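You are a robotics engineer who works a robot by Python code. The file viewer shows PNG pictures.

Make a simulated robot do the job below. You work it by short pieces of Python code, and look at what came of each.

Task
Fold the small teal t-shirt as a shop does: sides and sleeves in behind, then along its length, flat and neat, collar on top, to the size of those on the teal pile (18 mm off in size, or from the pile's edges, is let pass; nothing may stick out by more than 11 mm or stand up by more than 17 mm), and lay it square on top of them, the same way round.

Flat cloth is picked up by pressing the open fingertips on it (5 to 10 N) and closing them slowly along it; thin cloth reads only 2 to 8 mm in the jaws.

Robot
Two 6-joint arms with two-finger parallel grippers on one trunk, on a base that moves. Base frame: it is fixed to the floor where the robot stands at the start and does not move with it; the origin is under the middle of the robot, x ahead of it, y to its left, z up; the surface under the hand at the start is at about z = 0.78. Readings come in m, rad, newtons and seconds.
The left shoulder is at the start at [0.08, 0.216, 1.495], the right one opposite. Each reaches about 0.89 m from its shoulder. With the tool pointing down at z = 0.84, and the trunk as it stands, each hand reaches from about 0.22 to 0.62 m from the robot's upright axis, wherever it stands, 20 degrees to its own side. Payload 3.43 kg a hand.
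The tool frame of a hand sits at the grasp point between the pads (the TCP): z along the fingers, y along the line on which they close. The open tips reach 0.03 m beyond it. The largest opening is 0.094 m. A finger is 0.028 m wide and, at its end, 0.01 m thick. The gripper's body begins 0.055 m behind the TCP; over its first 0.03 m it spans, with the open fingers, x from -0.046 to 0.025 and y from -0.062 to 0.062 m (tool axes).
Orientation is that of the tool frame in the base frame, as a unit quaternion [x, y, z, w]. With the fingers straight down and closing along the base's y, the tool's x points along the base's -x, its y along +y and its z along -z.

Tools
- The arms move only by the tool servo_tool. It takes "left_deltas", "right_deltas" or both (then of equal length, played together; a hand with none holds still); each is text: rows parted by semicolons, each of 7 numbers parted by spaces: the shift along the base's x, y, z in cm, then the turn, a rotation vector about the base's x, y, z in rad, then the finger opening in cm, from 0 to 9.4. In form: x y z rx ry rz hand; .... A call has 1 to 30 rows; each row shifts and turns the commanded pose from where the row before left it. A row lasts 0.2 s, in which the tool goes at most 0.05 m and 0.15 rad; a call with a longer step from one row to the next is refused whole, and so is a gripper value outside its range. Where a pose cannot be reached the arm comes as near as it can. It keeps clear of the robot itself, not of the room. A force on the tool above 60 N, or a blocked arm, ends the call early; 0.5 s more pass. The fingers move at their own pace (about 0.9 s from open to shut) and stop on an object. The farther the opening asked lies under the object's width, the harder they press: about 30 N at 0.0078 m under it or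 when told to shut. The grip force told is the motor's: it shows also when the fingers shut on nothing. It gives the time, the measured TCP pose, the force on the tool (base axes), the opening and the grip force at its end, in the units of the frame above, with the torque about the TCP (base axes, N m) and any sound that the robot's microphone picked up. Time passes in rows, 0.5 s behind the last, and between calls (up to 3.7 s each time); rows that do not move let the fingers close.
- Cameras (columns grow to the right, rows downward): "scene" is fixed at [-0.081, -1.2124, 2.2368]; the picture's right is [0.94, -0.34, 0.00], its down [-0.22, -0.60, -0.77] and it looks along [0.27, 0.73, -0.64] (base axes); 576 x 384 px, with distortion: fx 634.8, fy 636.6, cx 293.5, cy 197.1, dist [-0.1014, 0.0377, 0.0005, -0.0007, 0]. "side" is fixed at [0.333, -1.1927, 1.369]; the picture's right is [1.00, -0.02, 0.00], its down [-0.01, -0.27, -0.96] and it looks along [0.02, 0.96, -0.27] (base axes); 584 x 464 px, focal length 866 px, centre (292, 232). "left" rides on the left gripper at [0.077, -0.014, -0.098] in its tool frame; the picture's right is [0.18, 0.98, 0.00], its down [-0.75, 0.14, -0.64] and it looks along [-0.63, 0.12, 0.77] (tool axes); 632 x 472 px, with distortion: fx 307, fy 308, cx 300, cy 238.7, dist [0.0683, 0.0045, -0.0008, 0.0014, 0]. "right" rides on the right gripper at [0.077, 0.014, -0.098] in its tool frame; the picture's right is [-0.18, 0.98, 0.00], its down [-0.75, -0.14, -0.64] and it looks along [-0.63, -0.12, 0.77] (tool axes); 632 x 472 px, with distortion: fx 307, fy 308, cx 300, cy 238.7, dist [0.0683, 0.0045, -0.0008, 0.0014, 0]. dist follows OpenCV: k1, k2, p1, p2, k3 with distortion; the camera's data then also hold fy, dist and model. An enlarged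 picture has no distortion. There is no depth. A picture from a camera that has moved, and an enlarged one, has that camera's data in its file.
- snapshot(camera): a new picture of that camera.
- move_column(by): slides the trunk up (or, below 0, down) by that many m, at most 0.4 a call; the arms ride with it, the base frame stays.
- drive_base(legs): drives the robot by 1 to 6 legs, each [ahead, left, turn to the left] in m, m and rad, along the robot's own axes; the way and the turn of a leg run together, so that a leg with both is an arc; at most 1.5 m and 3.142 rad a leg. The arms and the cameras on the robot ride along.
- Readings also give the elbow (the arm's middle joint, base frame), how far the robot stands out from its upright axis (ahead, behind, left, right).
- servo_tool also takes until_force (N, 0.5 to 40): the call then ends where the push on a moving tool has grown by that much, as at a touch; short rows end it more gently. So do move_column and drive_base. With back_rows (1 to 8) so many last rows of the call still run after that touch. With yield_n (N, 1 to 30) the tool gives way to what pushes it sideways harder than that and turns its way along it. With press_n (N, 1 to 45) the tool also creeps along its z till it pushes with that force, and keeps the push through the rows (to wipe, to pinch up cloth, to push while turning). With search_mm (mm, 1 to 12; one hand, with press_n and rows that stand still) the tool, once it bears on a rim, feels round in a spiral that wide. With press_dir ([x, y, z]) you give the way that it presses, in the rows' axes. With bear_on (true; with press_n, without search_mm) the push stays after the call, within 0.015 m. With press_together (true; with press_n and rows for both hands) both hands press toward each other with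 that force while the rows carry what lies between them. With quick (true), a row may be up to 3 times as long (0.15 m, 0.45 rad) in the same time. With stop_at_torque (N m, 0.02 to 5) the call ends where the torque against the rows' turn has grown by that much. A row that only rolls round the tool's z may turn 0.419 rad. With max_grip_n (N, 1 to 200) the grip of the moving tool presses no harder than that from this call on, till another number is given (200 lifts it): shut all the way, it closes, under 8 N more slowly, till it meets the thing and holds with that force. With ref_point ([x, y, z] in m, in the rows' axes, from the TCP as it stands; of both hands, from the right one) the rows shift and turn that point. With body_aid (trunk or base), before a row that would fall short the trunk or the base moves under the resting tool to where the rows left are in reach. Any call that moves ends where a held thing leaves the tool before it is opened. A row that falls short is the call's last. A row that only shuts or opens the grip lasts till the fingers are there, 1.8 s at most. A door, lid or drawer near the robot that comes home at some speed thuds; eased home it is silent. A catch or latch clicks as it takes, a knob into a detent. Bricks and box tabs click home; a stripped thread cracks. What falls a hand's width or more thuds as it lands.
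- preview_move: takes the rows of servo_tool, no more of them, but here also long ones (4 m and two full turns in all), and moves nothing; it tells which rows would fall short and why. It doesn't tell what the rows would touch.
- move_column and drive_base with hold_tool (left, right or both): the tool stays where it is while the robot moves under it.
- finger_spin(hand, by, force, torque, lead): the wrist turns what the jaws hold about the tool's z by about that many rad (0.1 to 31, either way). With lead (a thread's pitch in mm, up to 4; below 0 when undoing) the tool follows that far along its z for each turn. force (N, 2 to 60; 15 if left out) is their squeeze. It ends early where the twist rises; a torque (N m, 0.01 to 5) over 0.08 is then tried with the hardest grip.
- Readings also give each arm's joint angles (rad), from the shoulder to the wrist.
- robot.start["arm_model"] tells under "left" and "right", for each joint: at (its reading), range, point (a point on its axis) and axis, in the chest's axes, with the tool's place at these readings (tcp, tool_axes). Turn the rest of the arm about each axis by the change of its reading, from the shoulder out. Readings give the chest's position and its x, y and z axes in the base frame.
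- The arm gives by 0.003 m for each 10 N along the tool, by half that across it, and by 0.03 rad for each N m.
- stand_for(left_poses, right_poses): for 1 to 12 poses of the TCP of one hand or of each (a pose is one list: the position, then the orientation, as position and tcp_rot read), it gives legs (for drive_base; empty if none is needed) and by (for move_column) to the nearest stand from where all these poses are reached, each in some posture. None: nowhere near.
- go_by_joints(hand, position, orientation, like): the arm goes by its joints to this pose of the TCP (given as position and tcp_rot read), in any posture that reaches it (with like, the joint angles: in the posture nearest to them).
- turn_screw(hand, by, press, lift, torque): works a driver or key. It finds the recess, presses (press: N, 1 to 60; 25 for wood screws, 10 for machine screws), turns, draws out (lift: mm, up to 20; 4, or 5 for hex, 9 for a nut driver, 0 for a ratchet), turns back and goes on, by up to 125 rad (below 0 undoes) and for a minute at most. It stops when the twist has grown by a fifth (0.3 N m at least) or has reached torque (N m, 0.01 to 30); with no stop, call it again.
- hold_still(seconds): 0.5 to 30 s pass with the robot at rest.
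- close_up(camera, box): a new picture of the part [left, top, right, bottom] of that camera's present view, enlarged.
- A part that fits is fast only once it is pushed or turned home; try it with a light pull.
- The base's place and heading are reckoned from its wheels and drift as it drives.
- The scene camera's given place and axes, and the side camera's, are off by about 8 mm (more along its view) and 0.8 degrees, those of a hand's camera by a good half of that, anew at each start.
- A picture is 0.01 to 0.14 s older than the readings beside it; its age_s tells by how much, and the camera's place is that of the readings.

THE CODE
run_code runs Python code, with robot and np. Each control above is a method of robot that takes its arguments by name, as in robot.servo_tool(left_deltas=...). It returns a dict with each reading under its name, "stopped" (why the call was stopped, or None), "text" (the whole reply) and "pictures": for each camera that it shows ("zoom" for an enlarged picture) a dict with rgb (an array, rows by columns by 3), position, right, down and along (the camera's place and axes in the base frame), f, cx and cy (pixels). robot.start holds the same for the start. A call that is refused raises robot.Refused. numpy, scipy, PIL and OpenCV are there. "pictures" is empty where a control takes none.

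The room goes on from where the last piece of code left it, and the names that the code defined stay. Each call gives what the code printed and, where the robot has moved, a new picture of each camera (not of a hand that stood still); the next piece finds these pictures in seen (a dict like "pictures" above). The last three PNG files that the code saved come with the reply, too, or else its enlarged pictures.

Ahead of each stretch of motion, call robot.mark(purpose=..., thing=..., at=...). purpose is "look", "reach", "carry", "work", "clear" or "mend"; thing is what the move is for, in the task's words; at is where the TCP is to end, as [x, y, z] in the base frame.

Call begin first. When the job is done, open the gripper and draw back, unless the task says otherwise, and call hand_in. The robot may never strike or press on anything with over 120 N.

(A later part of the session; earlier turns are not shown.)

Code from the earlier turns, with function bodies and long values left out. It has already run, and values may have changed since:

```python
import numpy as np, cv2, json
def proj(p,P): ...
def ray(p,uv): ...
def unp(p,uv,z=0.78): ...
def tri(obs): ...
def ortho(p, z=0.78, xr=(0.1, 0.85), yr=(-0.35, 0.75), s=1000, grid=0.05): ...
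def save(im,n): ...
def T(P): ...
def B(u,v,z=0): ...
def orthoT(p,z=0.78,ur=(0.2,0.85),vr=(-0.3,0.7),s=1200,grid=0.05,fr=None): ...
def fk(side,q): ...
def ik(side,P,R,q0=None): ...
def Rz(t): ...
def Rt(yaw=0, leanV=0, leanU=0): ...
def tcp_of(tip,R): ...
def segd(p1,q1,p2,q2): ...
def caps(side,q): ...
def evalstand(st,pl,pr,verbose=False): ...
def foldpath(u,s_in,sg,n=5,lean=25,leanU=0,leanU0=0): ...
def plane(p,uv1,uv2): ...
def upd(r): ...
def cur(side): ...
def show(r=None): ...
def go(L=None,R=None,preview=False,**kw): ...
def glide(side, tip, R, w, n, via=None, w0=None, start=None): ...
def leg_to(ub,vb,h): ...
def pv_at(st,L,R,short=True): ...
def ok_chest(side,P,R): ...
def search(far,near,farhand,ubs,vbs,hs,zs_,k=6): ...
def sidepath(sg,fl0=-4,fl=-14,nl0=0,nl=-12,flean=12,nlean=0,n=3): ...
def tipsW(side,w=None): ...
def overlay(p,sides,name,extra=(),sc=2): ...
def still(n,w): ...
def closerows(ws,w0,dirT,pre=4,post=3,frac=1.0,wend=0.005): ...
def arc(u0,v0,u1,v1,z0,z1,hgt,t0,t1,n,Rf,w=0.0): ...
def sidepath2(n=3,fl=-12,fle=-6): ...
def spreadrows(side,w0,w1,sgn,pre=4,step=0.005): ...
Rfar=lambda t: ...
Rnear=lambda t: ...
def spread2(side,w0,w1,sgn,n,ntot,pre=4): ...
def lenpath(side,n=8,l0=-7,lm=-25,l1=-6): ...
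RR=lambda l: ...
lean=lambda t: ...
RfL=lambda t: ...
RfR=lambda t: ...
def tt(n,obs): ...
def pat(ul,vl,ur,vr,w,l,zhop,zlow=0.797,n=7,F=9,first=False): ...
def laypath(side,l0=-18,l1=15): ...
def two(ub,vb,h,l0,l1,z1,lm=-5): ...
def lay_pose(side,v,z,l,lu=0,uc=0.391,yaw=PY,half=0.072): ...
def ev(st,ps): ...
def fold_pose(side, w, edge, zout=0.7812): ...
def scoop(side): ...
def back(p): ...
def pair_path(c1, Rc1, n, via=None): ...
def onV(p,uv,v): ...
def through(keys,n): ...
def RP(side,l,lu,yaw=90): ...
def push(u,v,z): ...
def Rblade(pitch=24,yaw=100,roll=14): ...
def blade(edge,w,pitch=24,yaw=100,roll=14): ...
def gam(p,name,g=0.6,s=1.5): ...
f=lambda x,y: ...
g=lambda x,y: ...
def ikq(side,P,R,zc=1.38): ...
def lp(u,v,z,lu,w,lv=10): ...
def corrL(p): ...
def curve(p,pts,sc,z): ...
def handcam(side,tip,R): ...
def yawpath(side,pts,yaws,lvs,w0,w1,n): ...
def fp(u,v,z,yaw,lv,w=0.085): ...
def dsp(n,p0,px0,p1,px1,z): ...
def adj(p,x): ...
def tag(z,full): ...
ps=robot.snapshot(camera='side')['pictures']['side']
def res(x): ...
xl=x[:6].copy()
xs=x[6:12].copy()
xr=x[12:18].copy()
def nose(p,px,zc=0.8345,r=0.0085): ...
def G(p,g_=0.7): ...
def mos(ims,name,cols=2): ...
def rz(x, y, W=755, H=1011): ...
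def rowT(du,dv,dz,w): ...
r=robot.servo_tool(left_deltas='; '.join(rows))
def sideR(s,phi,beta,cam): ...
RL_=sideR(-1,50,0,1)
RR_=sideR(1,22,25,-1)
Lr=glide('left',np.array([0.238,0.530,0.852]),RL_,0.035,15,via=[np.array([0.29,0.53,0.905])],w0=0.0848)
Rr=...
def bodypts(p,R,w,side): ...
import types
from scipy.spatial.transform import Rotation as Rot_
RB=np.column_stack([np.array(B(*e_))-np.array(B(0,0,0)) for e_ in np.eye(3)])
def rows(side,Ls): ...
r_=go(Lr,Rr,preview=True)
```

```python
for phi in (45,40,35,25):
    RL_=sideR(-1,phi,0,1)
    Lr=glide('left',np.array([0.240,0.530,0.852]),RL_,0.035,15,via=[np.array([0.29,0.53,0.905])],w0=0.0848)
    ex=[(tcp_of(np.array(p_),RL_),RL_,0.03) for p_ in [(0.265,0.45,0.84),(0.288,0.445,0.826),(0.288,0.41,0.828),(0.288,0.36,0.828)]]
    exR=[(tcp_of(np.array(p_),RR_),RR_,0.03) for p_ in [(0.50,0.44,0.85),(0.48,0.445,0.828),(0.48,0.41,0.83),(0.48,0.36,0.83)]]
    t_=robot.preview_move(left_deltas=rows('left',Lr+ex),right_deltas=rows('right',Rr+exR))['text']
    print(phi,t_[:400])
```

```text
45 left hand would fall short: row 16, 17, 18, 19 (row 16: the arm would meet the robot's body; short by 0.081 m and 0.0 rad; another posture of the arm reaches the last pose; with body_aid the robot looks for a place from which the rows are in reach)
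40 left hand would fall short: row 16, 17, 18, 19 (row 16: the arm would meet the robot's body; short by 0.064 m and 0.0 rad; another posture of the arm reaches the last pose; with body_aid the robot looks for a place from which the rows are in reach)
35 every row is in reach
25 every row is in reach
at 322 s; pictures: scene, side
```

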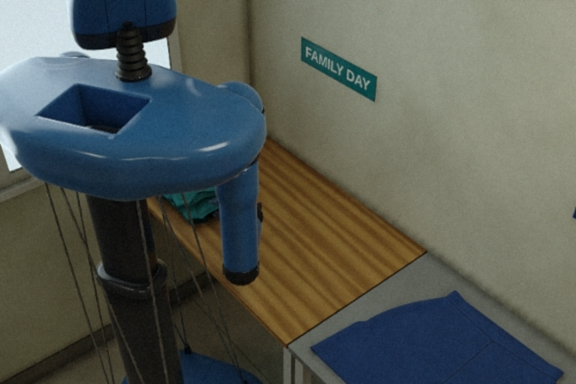

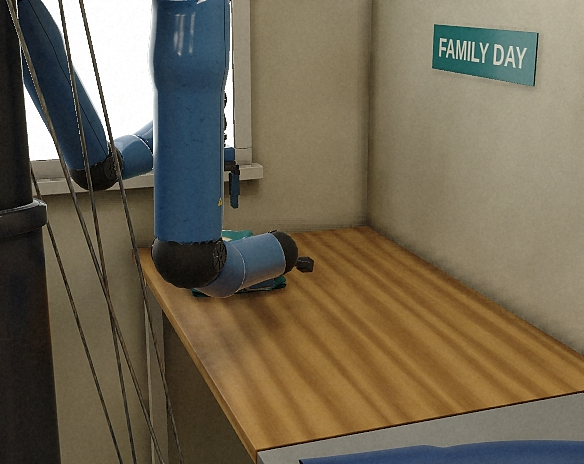

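```python
robot.mark(purpose='mend',thing='small teal t-shirt',at=list(B(0.22,0.535,0.87)))
RL_=sideR(-1,34,0,1)
Lr=glide('left',np.array([0.235,0.535,0.848]),RL_,0.035,15,via=[np.array([0.28,0.532,0.90])],w0=0.0848)
r_=go(Lr,Rr,preview=True)
if 'short' not in r_['text']:
    r=go(Lr,Rr)
    pl21=robot.snapshot(camera='left')['pictures']['left']; pr21=robot.snapshot(camera='right')['pictures']['right']
    gam(pl21,'a.png',0.7,1.6); gam(pr21,'b.png',0.7,1.6)
    zs16=robot.close_up(camera='side',box=[145,205,305,310])['pictures']['zoom']; gam(zs16,'c.png',0.7,1.5)
```

```text
every row is in reach
Traceback (most recent call last):
  File "code193", line 6, in <module>
    r=go(Lr,Rr)
  File "code10", line 28, in go
    r=upd(robot.servo_tool(**args,**kw)); show(r); return r
          ~~~~~~~~~~~~~~~~^^^^^^^^^^^^^
Refused: row 6 steps farther than a row can; nothing moved
at 322 s; pictures: scene, side
```

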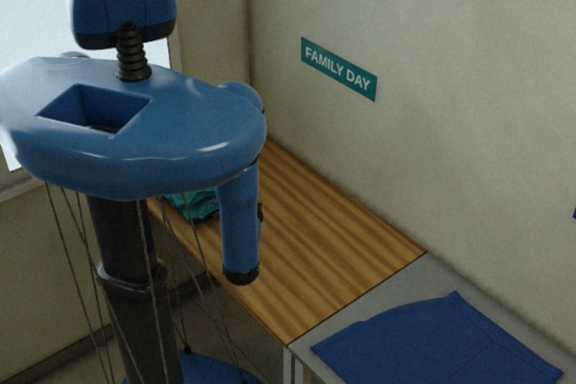

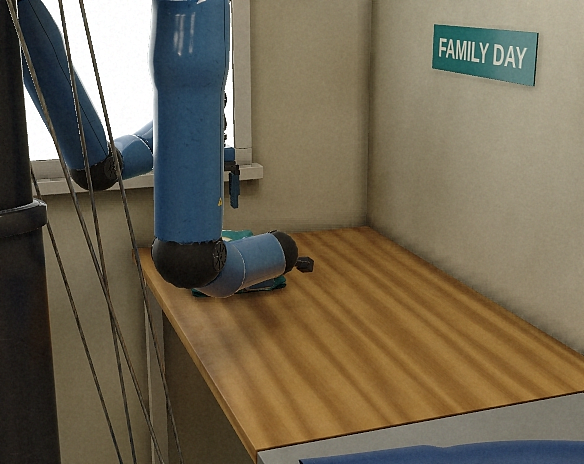

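```python
Lr=glide('left',np.array([0.235,0.535,0.848]),RL_,0.035,18,via=[np.array([0.28,0.532,0.90])],w0=0.0848)
Rr=glide('right',np.array([0.535,0.415,0.862]),RR_,0.04,18,via=[np.array([0.385,0.285,0.862]),np.array([0.45,0.30,0.895]),np.array([0.52,0.37,0.885])],w0=0.0368)
r_=go(Lr,Rr,preview=True)
if 'short' not in r_['text']:
    r=go(Lr,Rr)
    pl21=robot.snapshot(camera='left')['pictures']['left']; pr21=robot.snapshot(camera='right')['pictures']['right']
    gam(pl21,'a.png',0.7,1.6); gam(pr21,'b.png',0.7,1.6)
    zs16=robot.close_up(camera='side',box=[145,205,305,310])['pictures']['zoom']; gam(zs16,'c.png',0.7,1.5)
```

```text
every row is in reach
stopped: None
left tip [0.2354 0.5345 0.8483] z [ 0.556 -0.    -0.831] y [ 0.831 -0.004  0.556] F [1.7 0.8 0.8] w 0.034 g 0.0
right tip [0.5352 0.4152 0.8622] z [-0.337  0.422 -0.842] y [-0.929 -0.001  0.371] F [ 1.6 -1.4  0.2] w 0.04 g 0.1
base [0.0181, 0.0496, 0.852] chest [0.0191, 0.0537, 1.3804] t 326.2
a.png (1011, 755)
b.png (1011, 755)
c.png (876, 696)
at 326 s; pictures: scene, right, left, side, a.png, b.png, c.png
```

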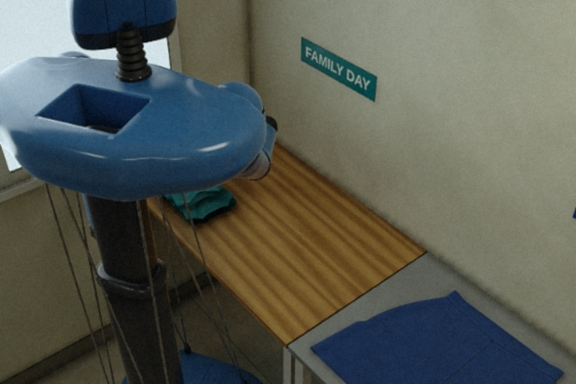

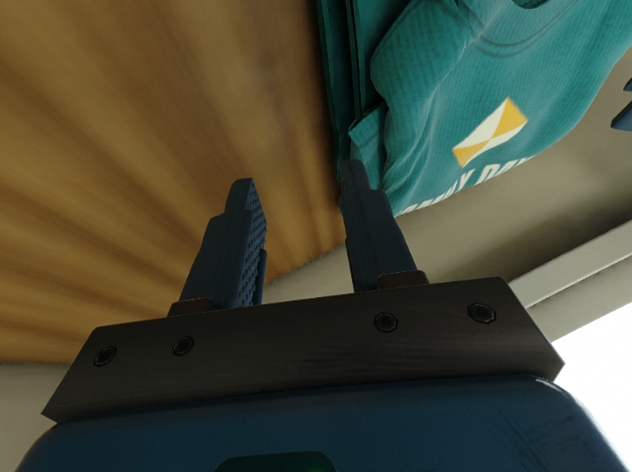

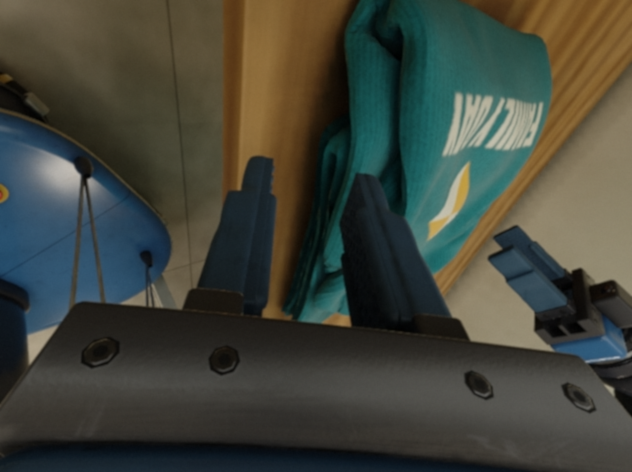

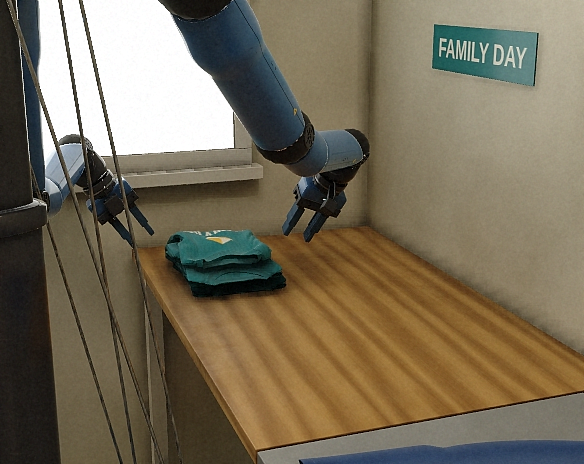

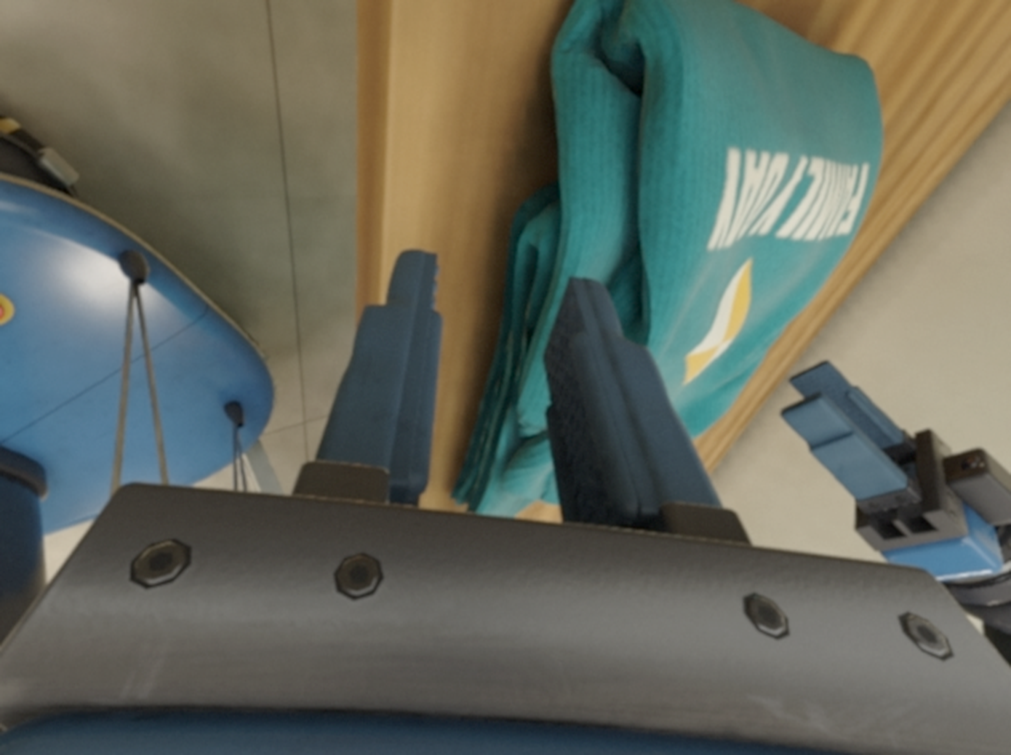

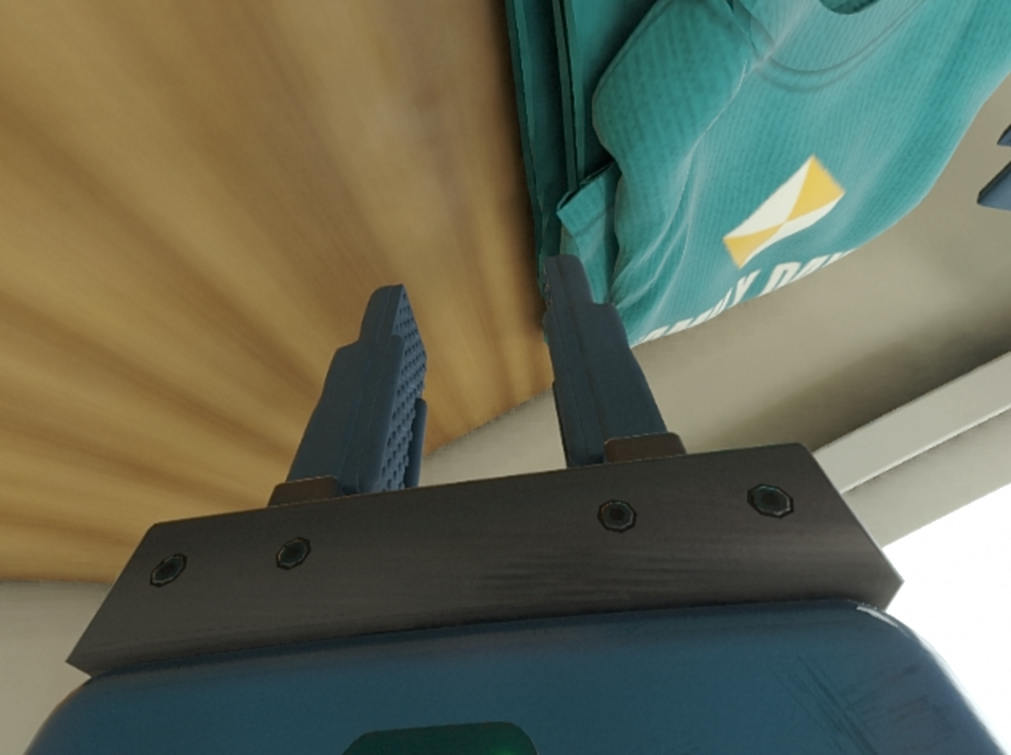

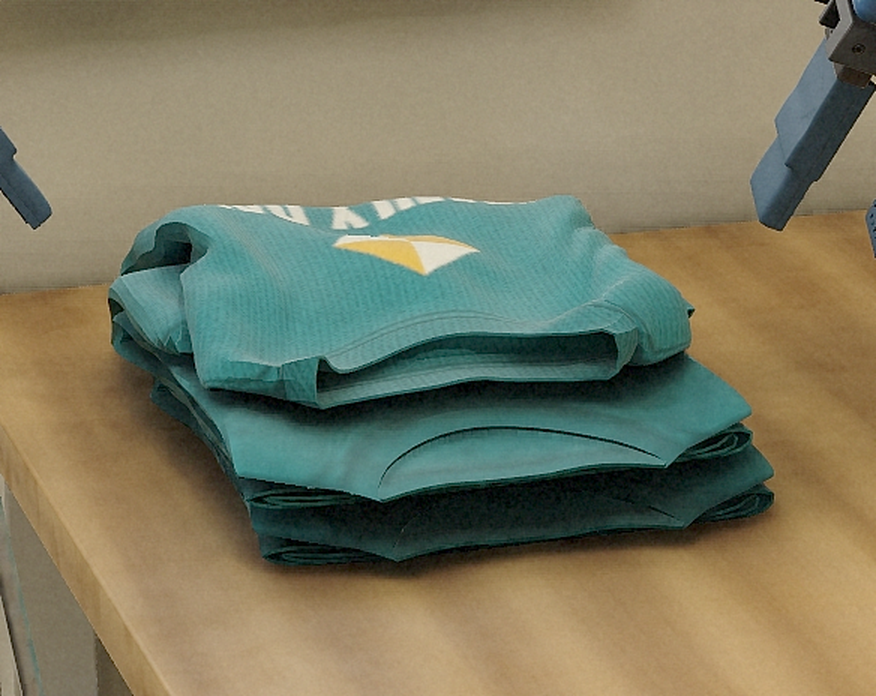

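```python
zl34=robot.close_up(camera='left',box=[260,0,460,330])['pictures']['zoom']
zr64=robot.close_up(camera='right',box=[300,20,460,220])['pictures']['zoom']
zs17=robot.close_up(camera='side',box=[158,222,228,278])['pictures']['zoom']
gam(zl34,'a.png',0.6,2); gam(zr64,'b.png',0.6,2); gam(zs17,'c.png',0.6,2)
```

```text
a.png (1264, 944)
b.png (1264, 944)
c.png (1168, 928)
at 326 s; pictures: a.png, b.png, c.png
```

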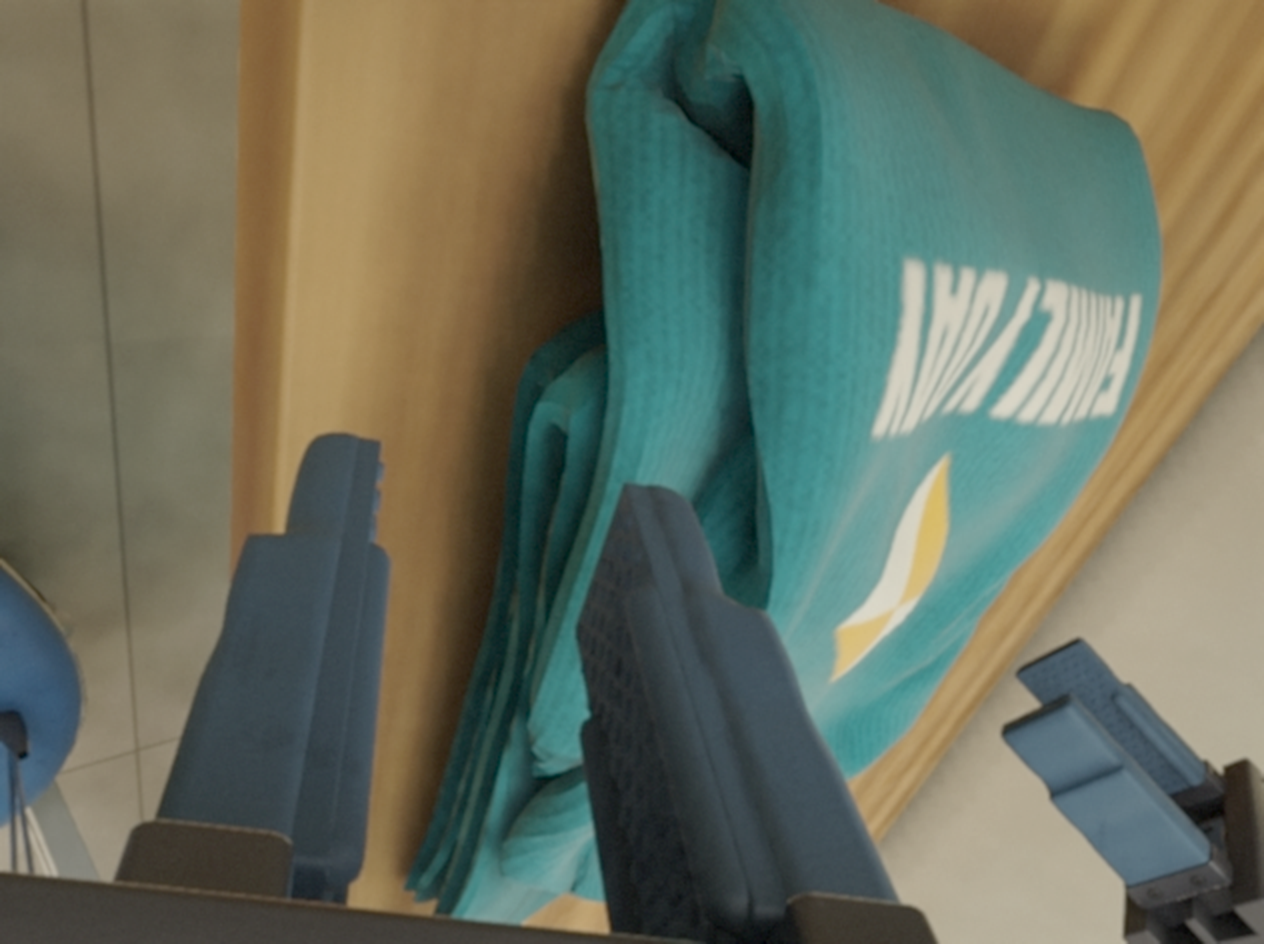

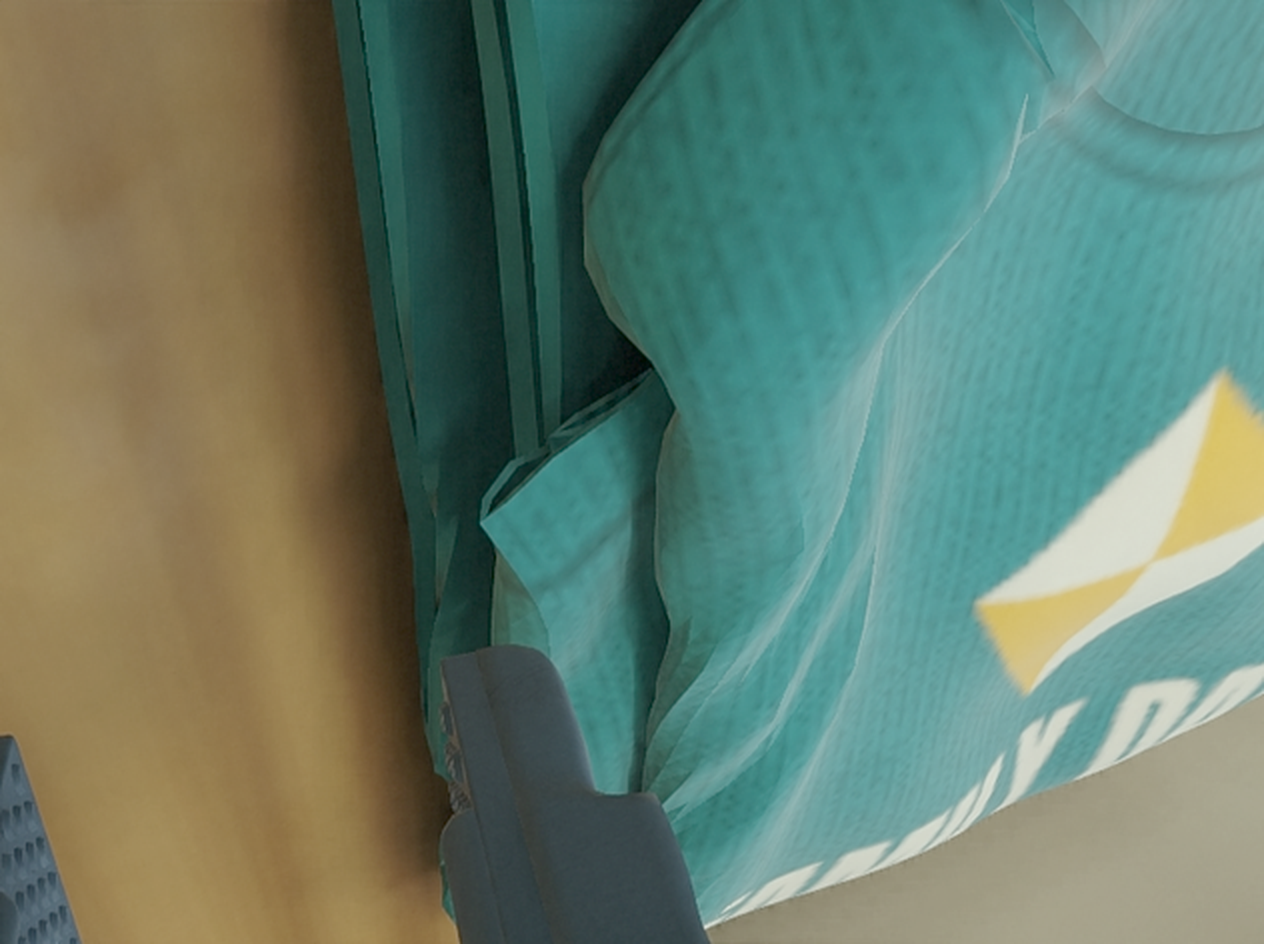

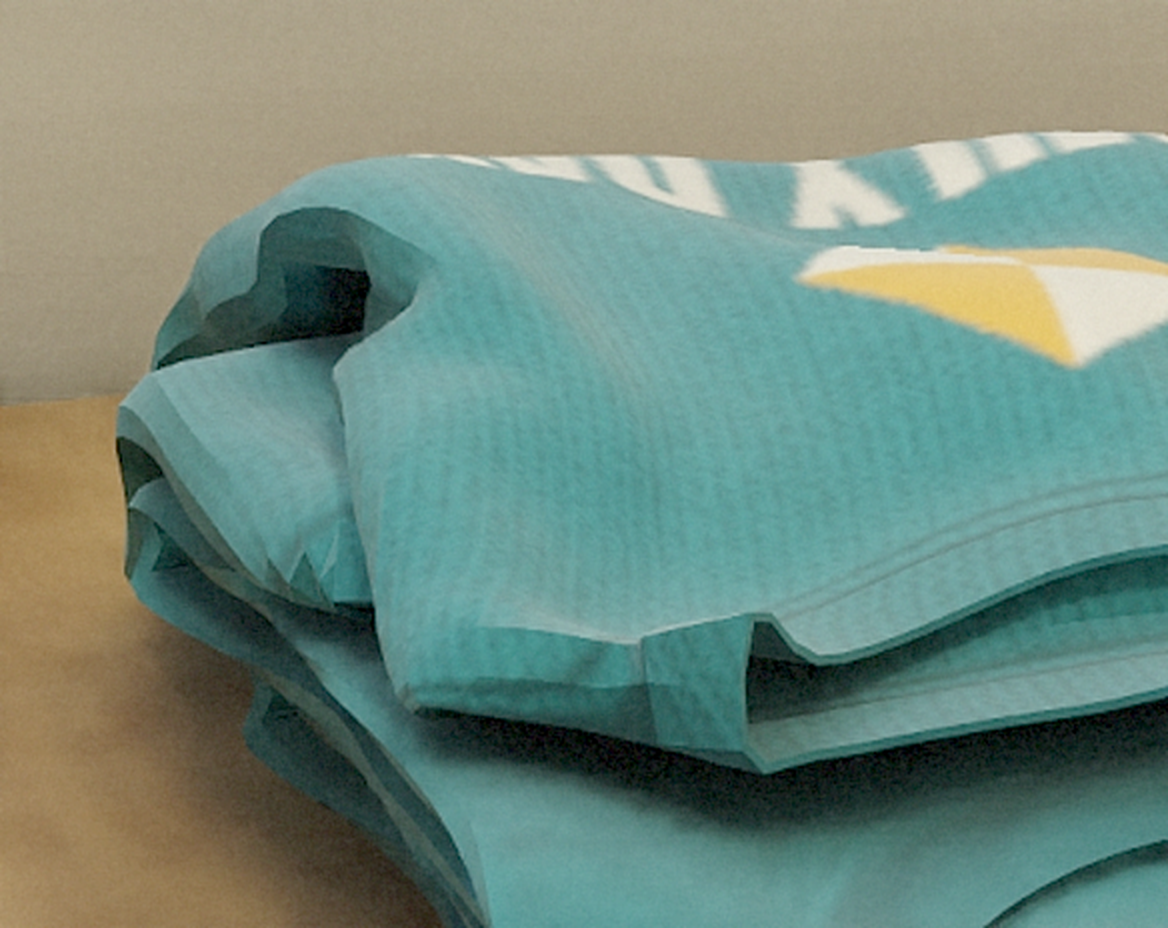

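```python
L34=adj(tag(zl34,pl21),xl); R64=adj(tag(zr64,pr21),xr); S16=adj(tag(zs16,ps),xs); S17=adj(tag(zs17,ps),xs); L21=adj(pl21,xl); R21=adj(pr21,xr)
tt('near hem corner',[(L34,g(537,772)),(S17,g(330,607))])
tt('far hem corner',[(R64,g(482,522)),(S16,f(694,310))])
tt('near nose low corner',[(L34,g(590,85)),(S17,g(128,572))])
tt('pile near fold corner',[(L34,g(540,402)),(S17,g(133,500))])
tt('low pile near fold corner',[(L34,g(530,358)),(S17,g(255,690))])
tt('near shoulder',[(L34,g(502,868)),(S17,g(410,708))])
tt('dia left',[(L34,g(836,630)),(S17,g(798,280))])
def onU(p,uv,u):
    P0=T(unp(p,uv,0.80)); P1=T(unp(p,uv,0.86)); s_=(u-P0[0])/(P1[0]-P0[0]); return np.round(P0+s_*(P1-P0),4)
print('near bottom edge (left cam rays at z .826/.835)')
for uv in [(530,730),(545,660),(575,560),(600,470),(607,350),(600,230)]:
    print(uv,[np.round(T(unp(L34,g(*uv),z)),4)[:2].tolist() for z in (0.826,0.835)])
print('near top edge')
for uv in [(768,600),(757,470),(745,350),(750,170)]:
    print(uv,[np.round(T(unp(L34,g(*uv),z)),4)[:2].tolist() for z in (0.84,0.85)])
print('far side')
for n_,uv in [('hem outer',(495,560)),('hem outer',(493,640)),('hem under top',(652,370)),('hem low',(515,460)),('top edge',(672,412)),('top edge',(656,500)),('top edge',(667,620)),('top edge',(645,770)),('far sh',(585,190)),('pile edge',(555,300)),('pile edge low',(490,180))]:
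    print(n_,uv,[np.round(T(unp(R64,g(*uv),z)),4)[:2].tolist() for z in (0.815,0.826,0.835)])
print('side: near top edge vs V')
for uv in [(340,365),(415,285),(375,600),(118,410),(160,372),(220,570)]:
    print(uv,[np.round(onV(S17,g(*uv),v),4).tolist() for v in (0.43,0.46,0.49,0.52)])
```

```text
near hem corner [0.2892 0.4406 0.8306] [0.0004 0.0004]
far hem corner [0.4898 0.4295 0.8298] [0.0004 0.0004]
near nose low corner [0.2916 0.5855 0.7906] [0.0013 0.0013]
pile near fold corner [0.2804 0.5348 0.8143] [0.0046 0.0046]
low pile near fold corner [0.2961 0.5323 0.7887] [0.0029 0.0029]
near shoulder [0.2896 0.3993 0.8299] [0.0009 0.0009]
dia left [0.36   0.4832 0.8528] [0.0013 0.0013]
near bottom edge (left cam rays at z .826/.835)
(530, 730) [[0.2864, 0.4529], [0.276, 0.465]]
(545, 660) [[0.2842, 0.4766], [0.2739, 0.4868]]
(575, 560) [[0.284, 0.5047], [0.2738, 0.5127]]
(600, 470) [[0.2834, 0.5263], [0.2732, 0.5326]]
(607, 350) [[0.2759, 0.5512], [0.2663, 0.5555]]
(600, 230) [[0.2668, 0.5712], [0.258, 0.5739]]
near top edge
(768, 600) [[0.3422, 0.4889], [0.3234, 0.5006]]
(757, 470) [[0.3141, 0.5292], [0.2981, 0.5369]]
(745, 350) [[0.2952, 0.5557], [0.2812, 0.5607]]
(750, 170) [[0.2803, 0.5839], [0.2677, 0.586]]
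far side
hem outer (495, 560) [[0.4803, 0.4558], [0.4864, 0.4416], [0.4915, 0.43]]
hem outer (493, 640) [[0.4811, 0.4729], [0.4872, 0.4573], [0.4921, 0.4445]]
hem under top (652, 370) [[0.456, 0.4357], [0.4642, 0.4232], [0.4709, 0.4129]]
hem low (515, 460) [[0.4768, 0.4389], [0.4832, 0.4261], [0.4885, 0.4156]]
top edge (672, 412) [[0.4521, 0.445], [0.4606, 0.4317], [0.4675, 0.4208]]
top edge (656, 500) [[0.4533, 0.4609], [0.4617, 0.4462], [0.4686, 0.4343]]
top edge (667, 620) [[0.4487, 0.4909], [0.4575, 0.4738], [0.4647, 0.4597]]
top edge (645, 770) [[0.4496, 0.5336], [0.4583, 0.5129], [0.4654, 0.496]]
far sh (585, 190) [[0.4673, 0.4042], [0.4745, 0.3943], [0.4804, 0.3862]]
pile edge (555, 300) [[0.471, 0.4169], [0.4779, 0.4059], [0.4836, 0.3969]]
pile edge low (490, 180) [[0.4794, 0.3972], [0.4856, 0.3878], [0.4907, 0.3802]]
side: near top edge vs V
(340, 365) [[0.2897, 0.43, 0.8653], [0.296, 0.46, 0.856], [0.3023, 0.49, 0.8468], [0.3086, 0.52, 0.8375]]
(415, 285) [[0.2994, 0.43, 0.8746], [0.3059, 0.46, 0.8655], [0.3124, 0.49, 0.8564], [0.3188, 0.52, 0.8473]]
(375, 600) [[0.2929, 0.43, 0.8347], [0.2993, 0.46, 0.8249], [0.3056, 0.49, 0.8151], [0.312, 0.52, 0.8052]]
(118, 410) [[0.2621, 0.43, 0.8624], [0.2679, 0.46, 0.8531], [0.2737, 0.49, 0.8438], [0.2795, 0.52, 0.8345]]
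(160, 372) [[0.2674, 0.43, 0.8667], [0.2733, 0.46, 0.8575], [0.2792, 0.49, 0.8483], [0.2851, 0.52, 0.839]]
(220, 570) [[0.2738, 0.43, 0.8406], [0.2798, 0.46, 0.8309], [0.2858, 0.49, 0.8212], [0.2918, 0.52, 0.8115]]
at 326 s; pictures: none, as the robot has not moved
```

```python
RL_=sideR(-1,34,0,1); RR_=sideR(1,20,17,-1)
def pinch(R,inner,w,corner=0.0):
    # inner: place of the inner pad's tip edge (its low corner if corner!=0); y points to the inner finger
    y=R[:,1]*(1 if R[2,1]>0 else -1)
    tip=np.array(inner)-y*w/2-R[:,0]*corner
    return (tcp_of(tip,R),R,w)
print(ikq('right',*pinch(RR_,(0.473,0.441,0.8285),0.028,0.014)[:2]))
robot.mark(purpose='mend',thing='small teal t-shirt',at=list(B(*pinch(RL_,(0.297,0.460,0.8295),0.028)[0])))
pL=pinch(RL_,(0.286,0.460,0.848),0.028); pR=pinch(RR_,(0.479,0.441,0.848),0.028,0.014)
tipL=pL[0]+0.03*RL_[:,2]; tipR=pR[0]+0.03*RR_[:,2]
Lr=glide('left',tipL,RL_,0.028,6,via=[np.array([0.25,0.485,0.852])],w0=0.034)
Rr=glide('right',tipR,RR_,0.028,6,via=[np.array([0.512,0.44,0.862])],w0=0.04)
r_=go(Lr,Rr,preview=True)
if 'short' not in r_['text']:
    r=go(Lr,Rr)
    pl22=robot.snapshot(camera='left')['pictures']['left']; pr22=robot.snapshot(camera='right')['pictures']['right']
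    zl35=robot.close_up(camera='left',box=[190,40,450,300])['pictures']['zoom']; zr65=robot.close_up(camera='right',box=[200,40,420,260])['pictures']['zoom']
    zs18=robot.close_up(camera='side',box=[145,205,305,310])['pictures']['zoom']
    gam(zl35,'a.png',0.6,1.6); gam(zr65,'b.png',0.6,1.6); gam(zs18,'c.png',0.65,2)
```

```text
(array([-0.42,  0.95,  0.  ,  0.22,  0.49, -1.15, -0.77]), 0.0052)
every row is in reach
stopped: None
left tip [0.2735 0.4602 0.8403] z [ 0.557 -0.    -0.831] y [0.831 0.001 0.557] F [ 0.6  0.4 -0.5] w 0.0268 g 0.1
right tip [0.4934 0.4537 0.8472] z [-0.329  0.295 -0.897] y [-0.94  -0.005  0.342] F [-1.  -1.1  0. ] w 0.0276 g 0.1
base [0.0181, 0.0496, 0.852] chest [0.019, 0.0537, 1.3804] t 328.2
a.png (1011, 755)
b.png (1011, 755)
c.png (1168, 928)
at 328 s; pictures: scene, right, left, side, a.png, b.png, c.png
```

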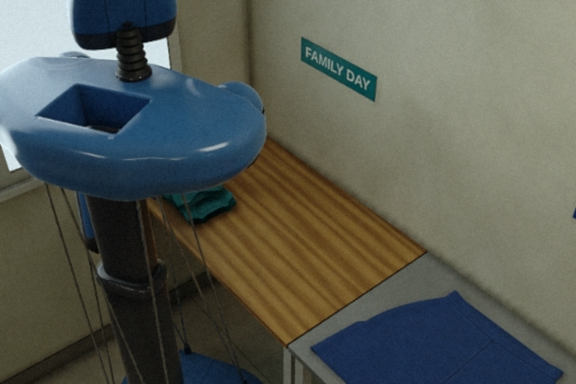

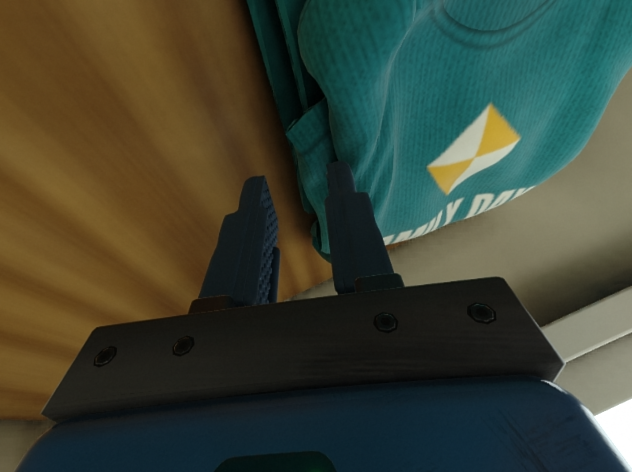

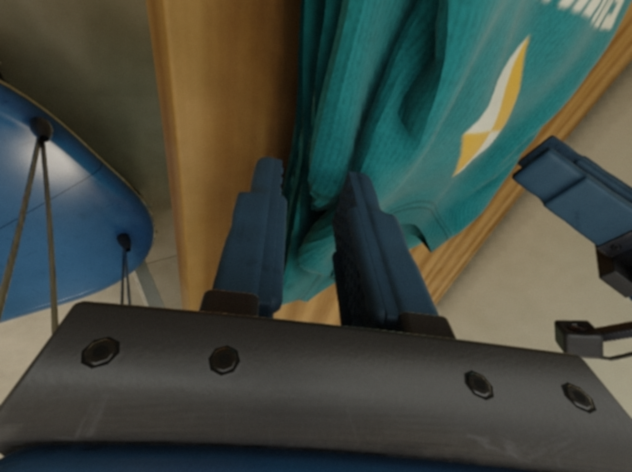

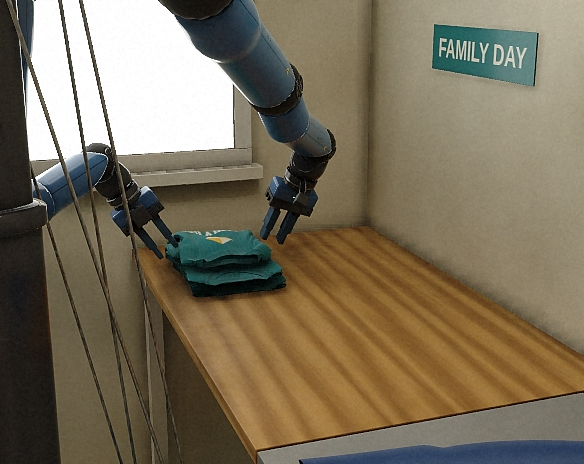

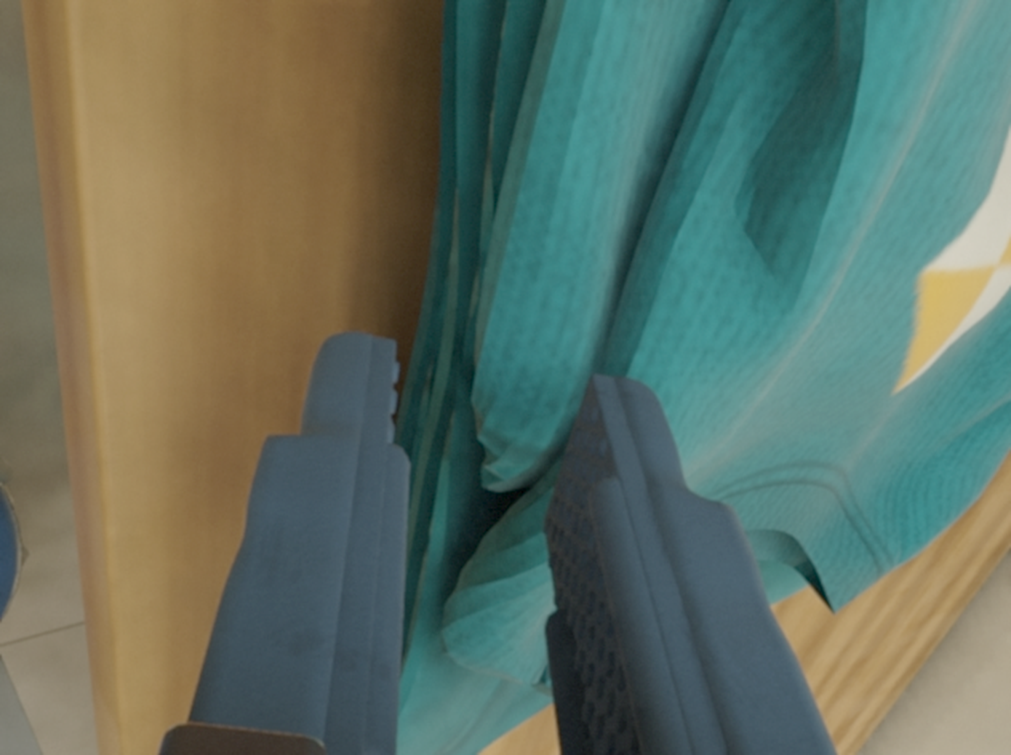

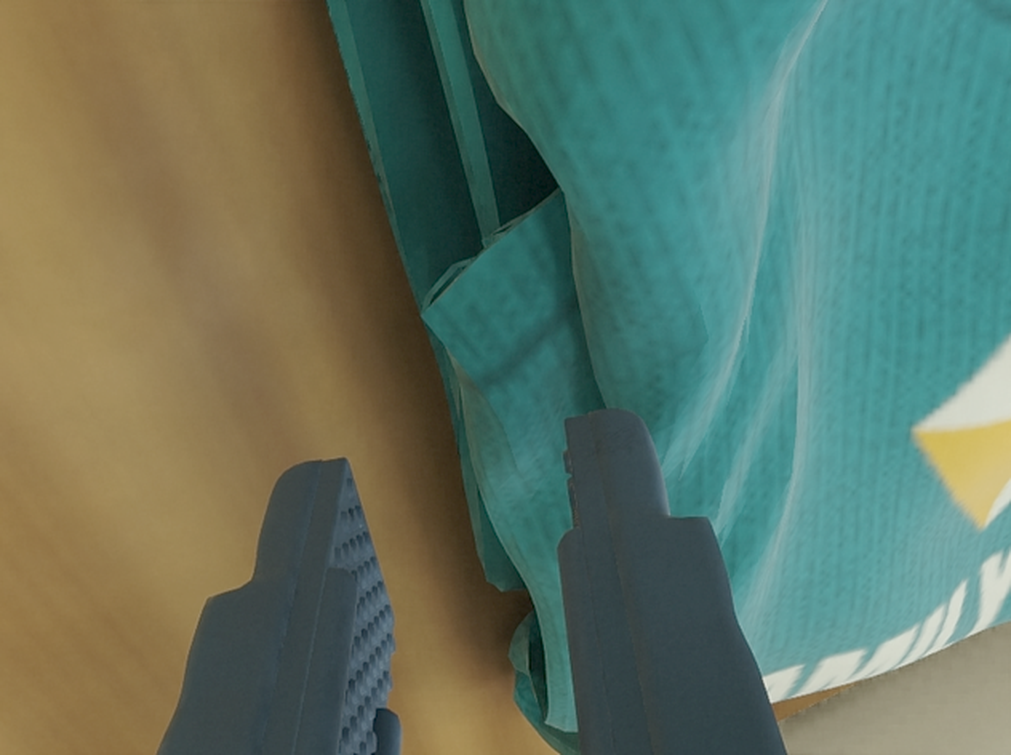

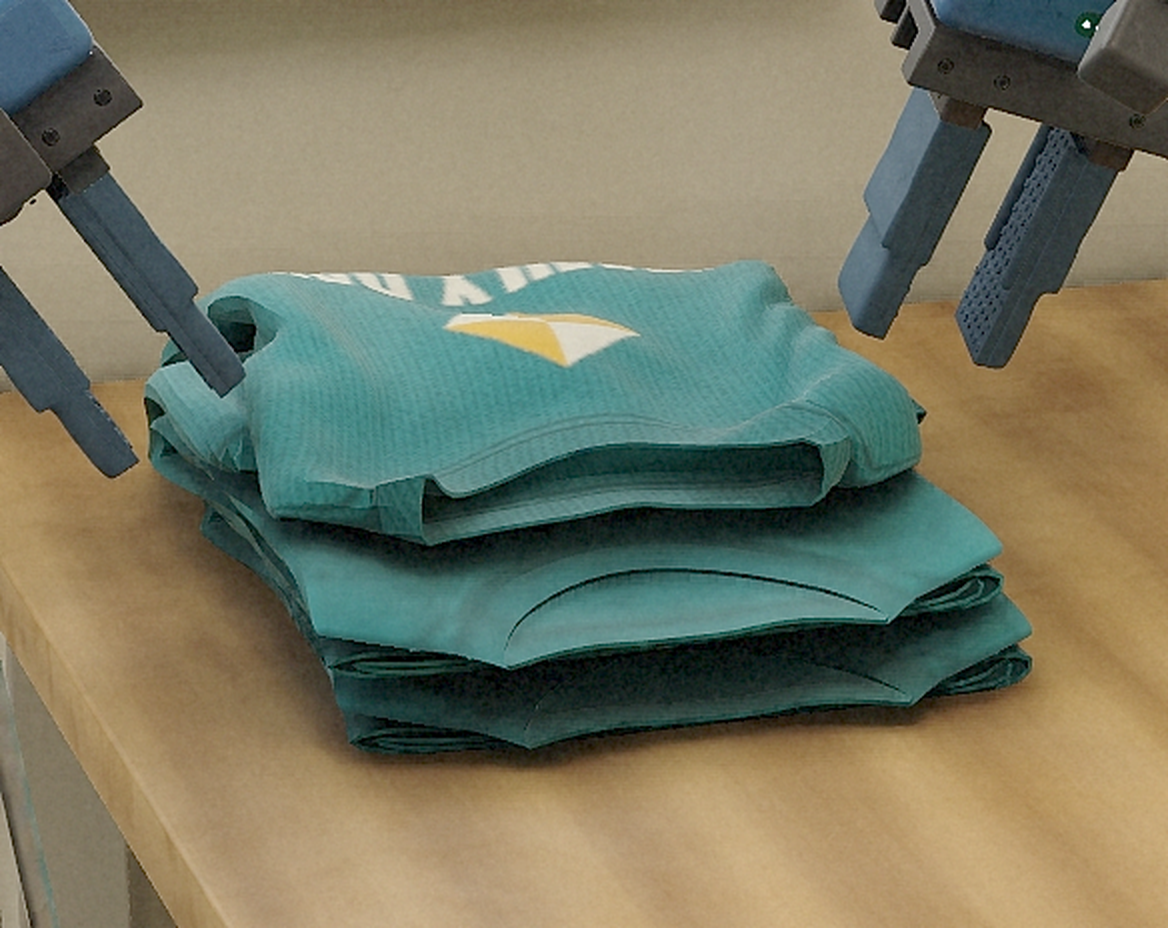

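```python
RR2=sideR(1,20,20,-1); RR_=sideR(1,20,22,-1)
Lr=[pinch(RL_,p_,0.0268) for p_ in [(0.289,0.460,0.843),(0.293,0.460,0.837),(0.296,0.460,0.8325),(0.297,0.460,0.8305)]]
Rr=[pinch(R_,p_,0.0276,0.014) for R_,p_ in [(RR2,(0.478,0.441,0.843)),(RR_,(0.476,0.441,0.837)),(RR_,(0.4742,0.441,0.832)),(RR_,(0.473,0.441,0.829))]]
r_=go(Lr,Rr,preview=True)
def look2(tagn=''):
    global plx,prx,zlx,zrx,zsx
    plx=robot.snapshot(camera='left')['pictures']['left']; prx=robot.snapshot(camera='right')['pictures']['right']
    zlx=robot.close_up(camera='left',box=[190,40,450,300])['pictures']['zoom']; zrx=robot.close_up(camera='right',box=[200,40,420,260])['pictures']['zoom']
    zsx=robot.close_up(camera='side',box=[145,205,305,310])['pictures']['zoom']
    gam(zlx,'a.png',0.6,1.5); gam(zrx,'b.png',0.6,1.5); gam(zsx,'c.png',0.65,2)
if 'short' not in r_['text']:
    r=go(Lr,Rr); look2()
```

```text
every row is in reach
stopped: None
left tip [0.2863 0.4598 0.8231] z [ 0.565 -0.001 -0.825] y [ 0.825 -0.001  0.565] F [0.9 0.5 2.5] w 0.0268 g 0.0
right tip [0.4879 0.4544 0.8297] z [-0.316  0.373 -0.872] y [-0.94   0.004  0.342] F [ 0.5 -0.1  1.6] w 0.0276 g 0.1
base [0.0181, 0.0496, 0.852] chest [0.019, 0.0535, 1.3807] t 329.4
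a.png (948, 708)
b.png (948, 708)
c.png (1168, 928)
at 329 s; pictures: scene, right, left, side, a.png, b.png, c.png
```

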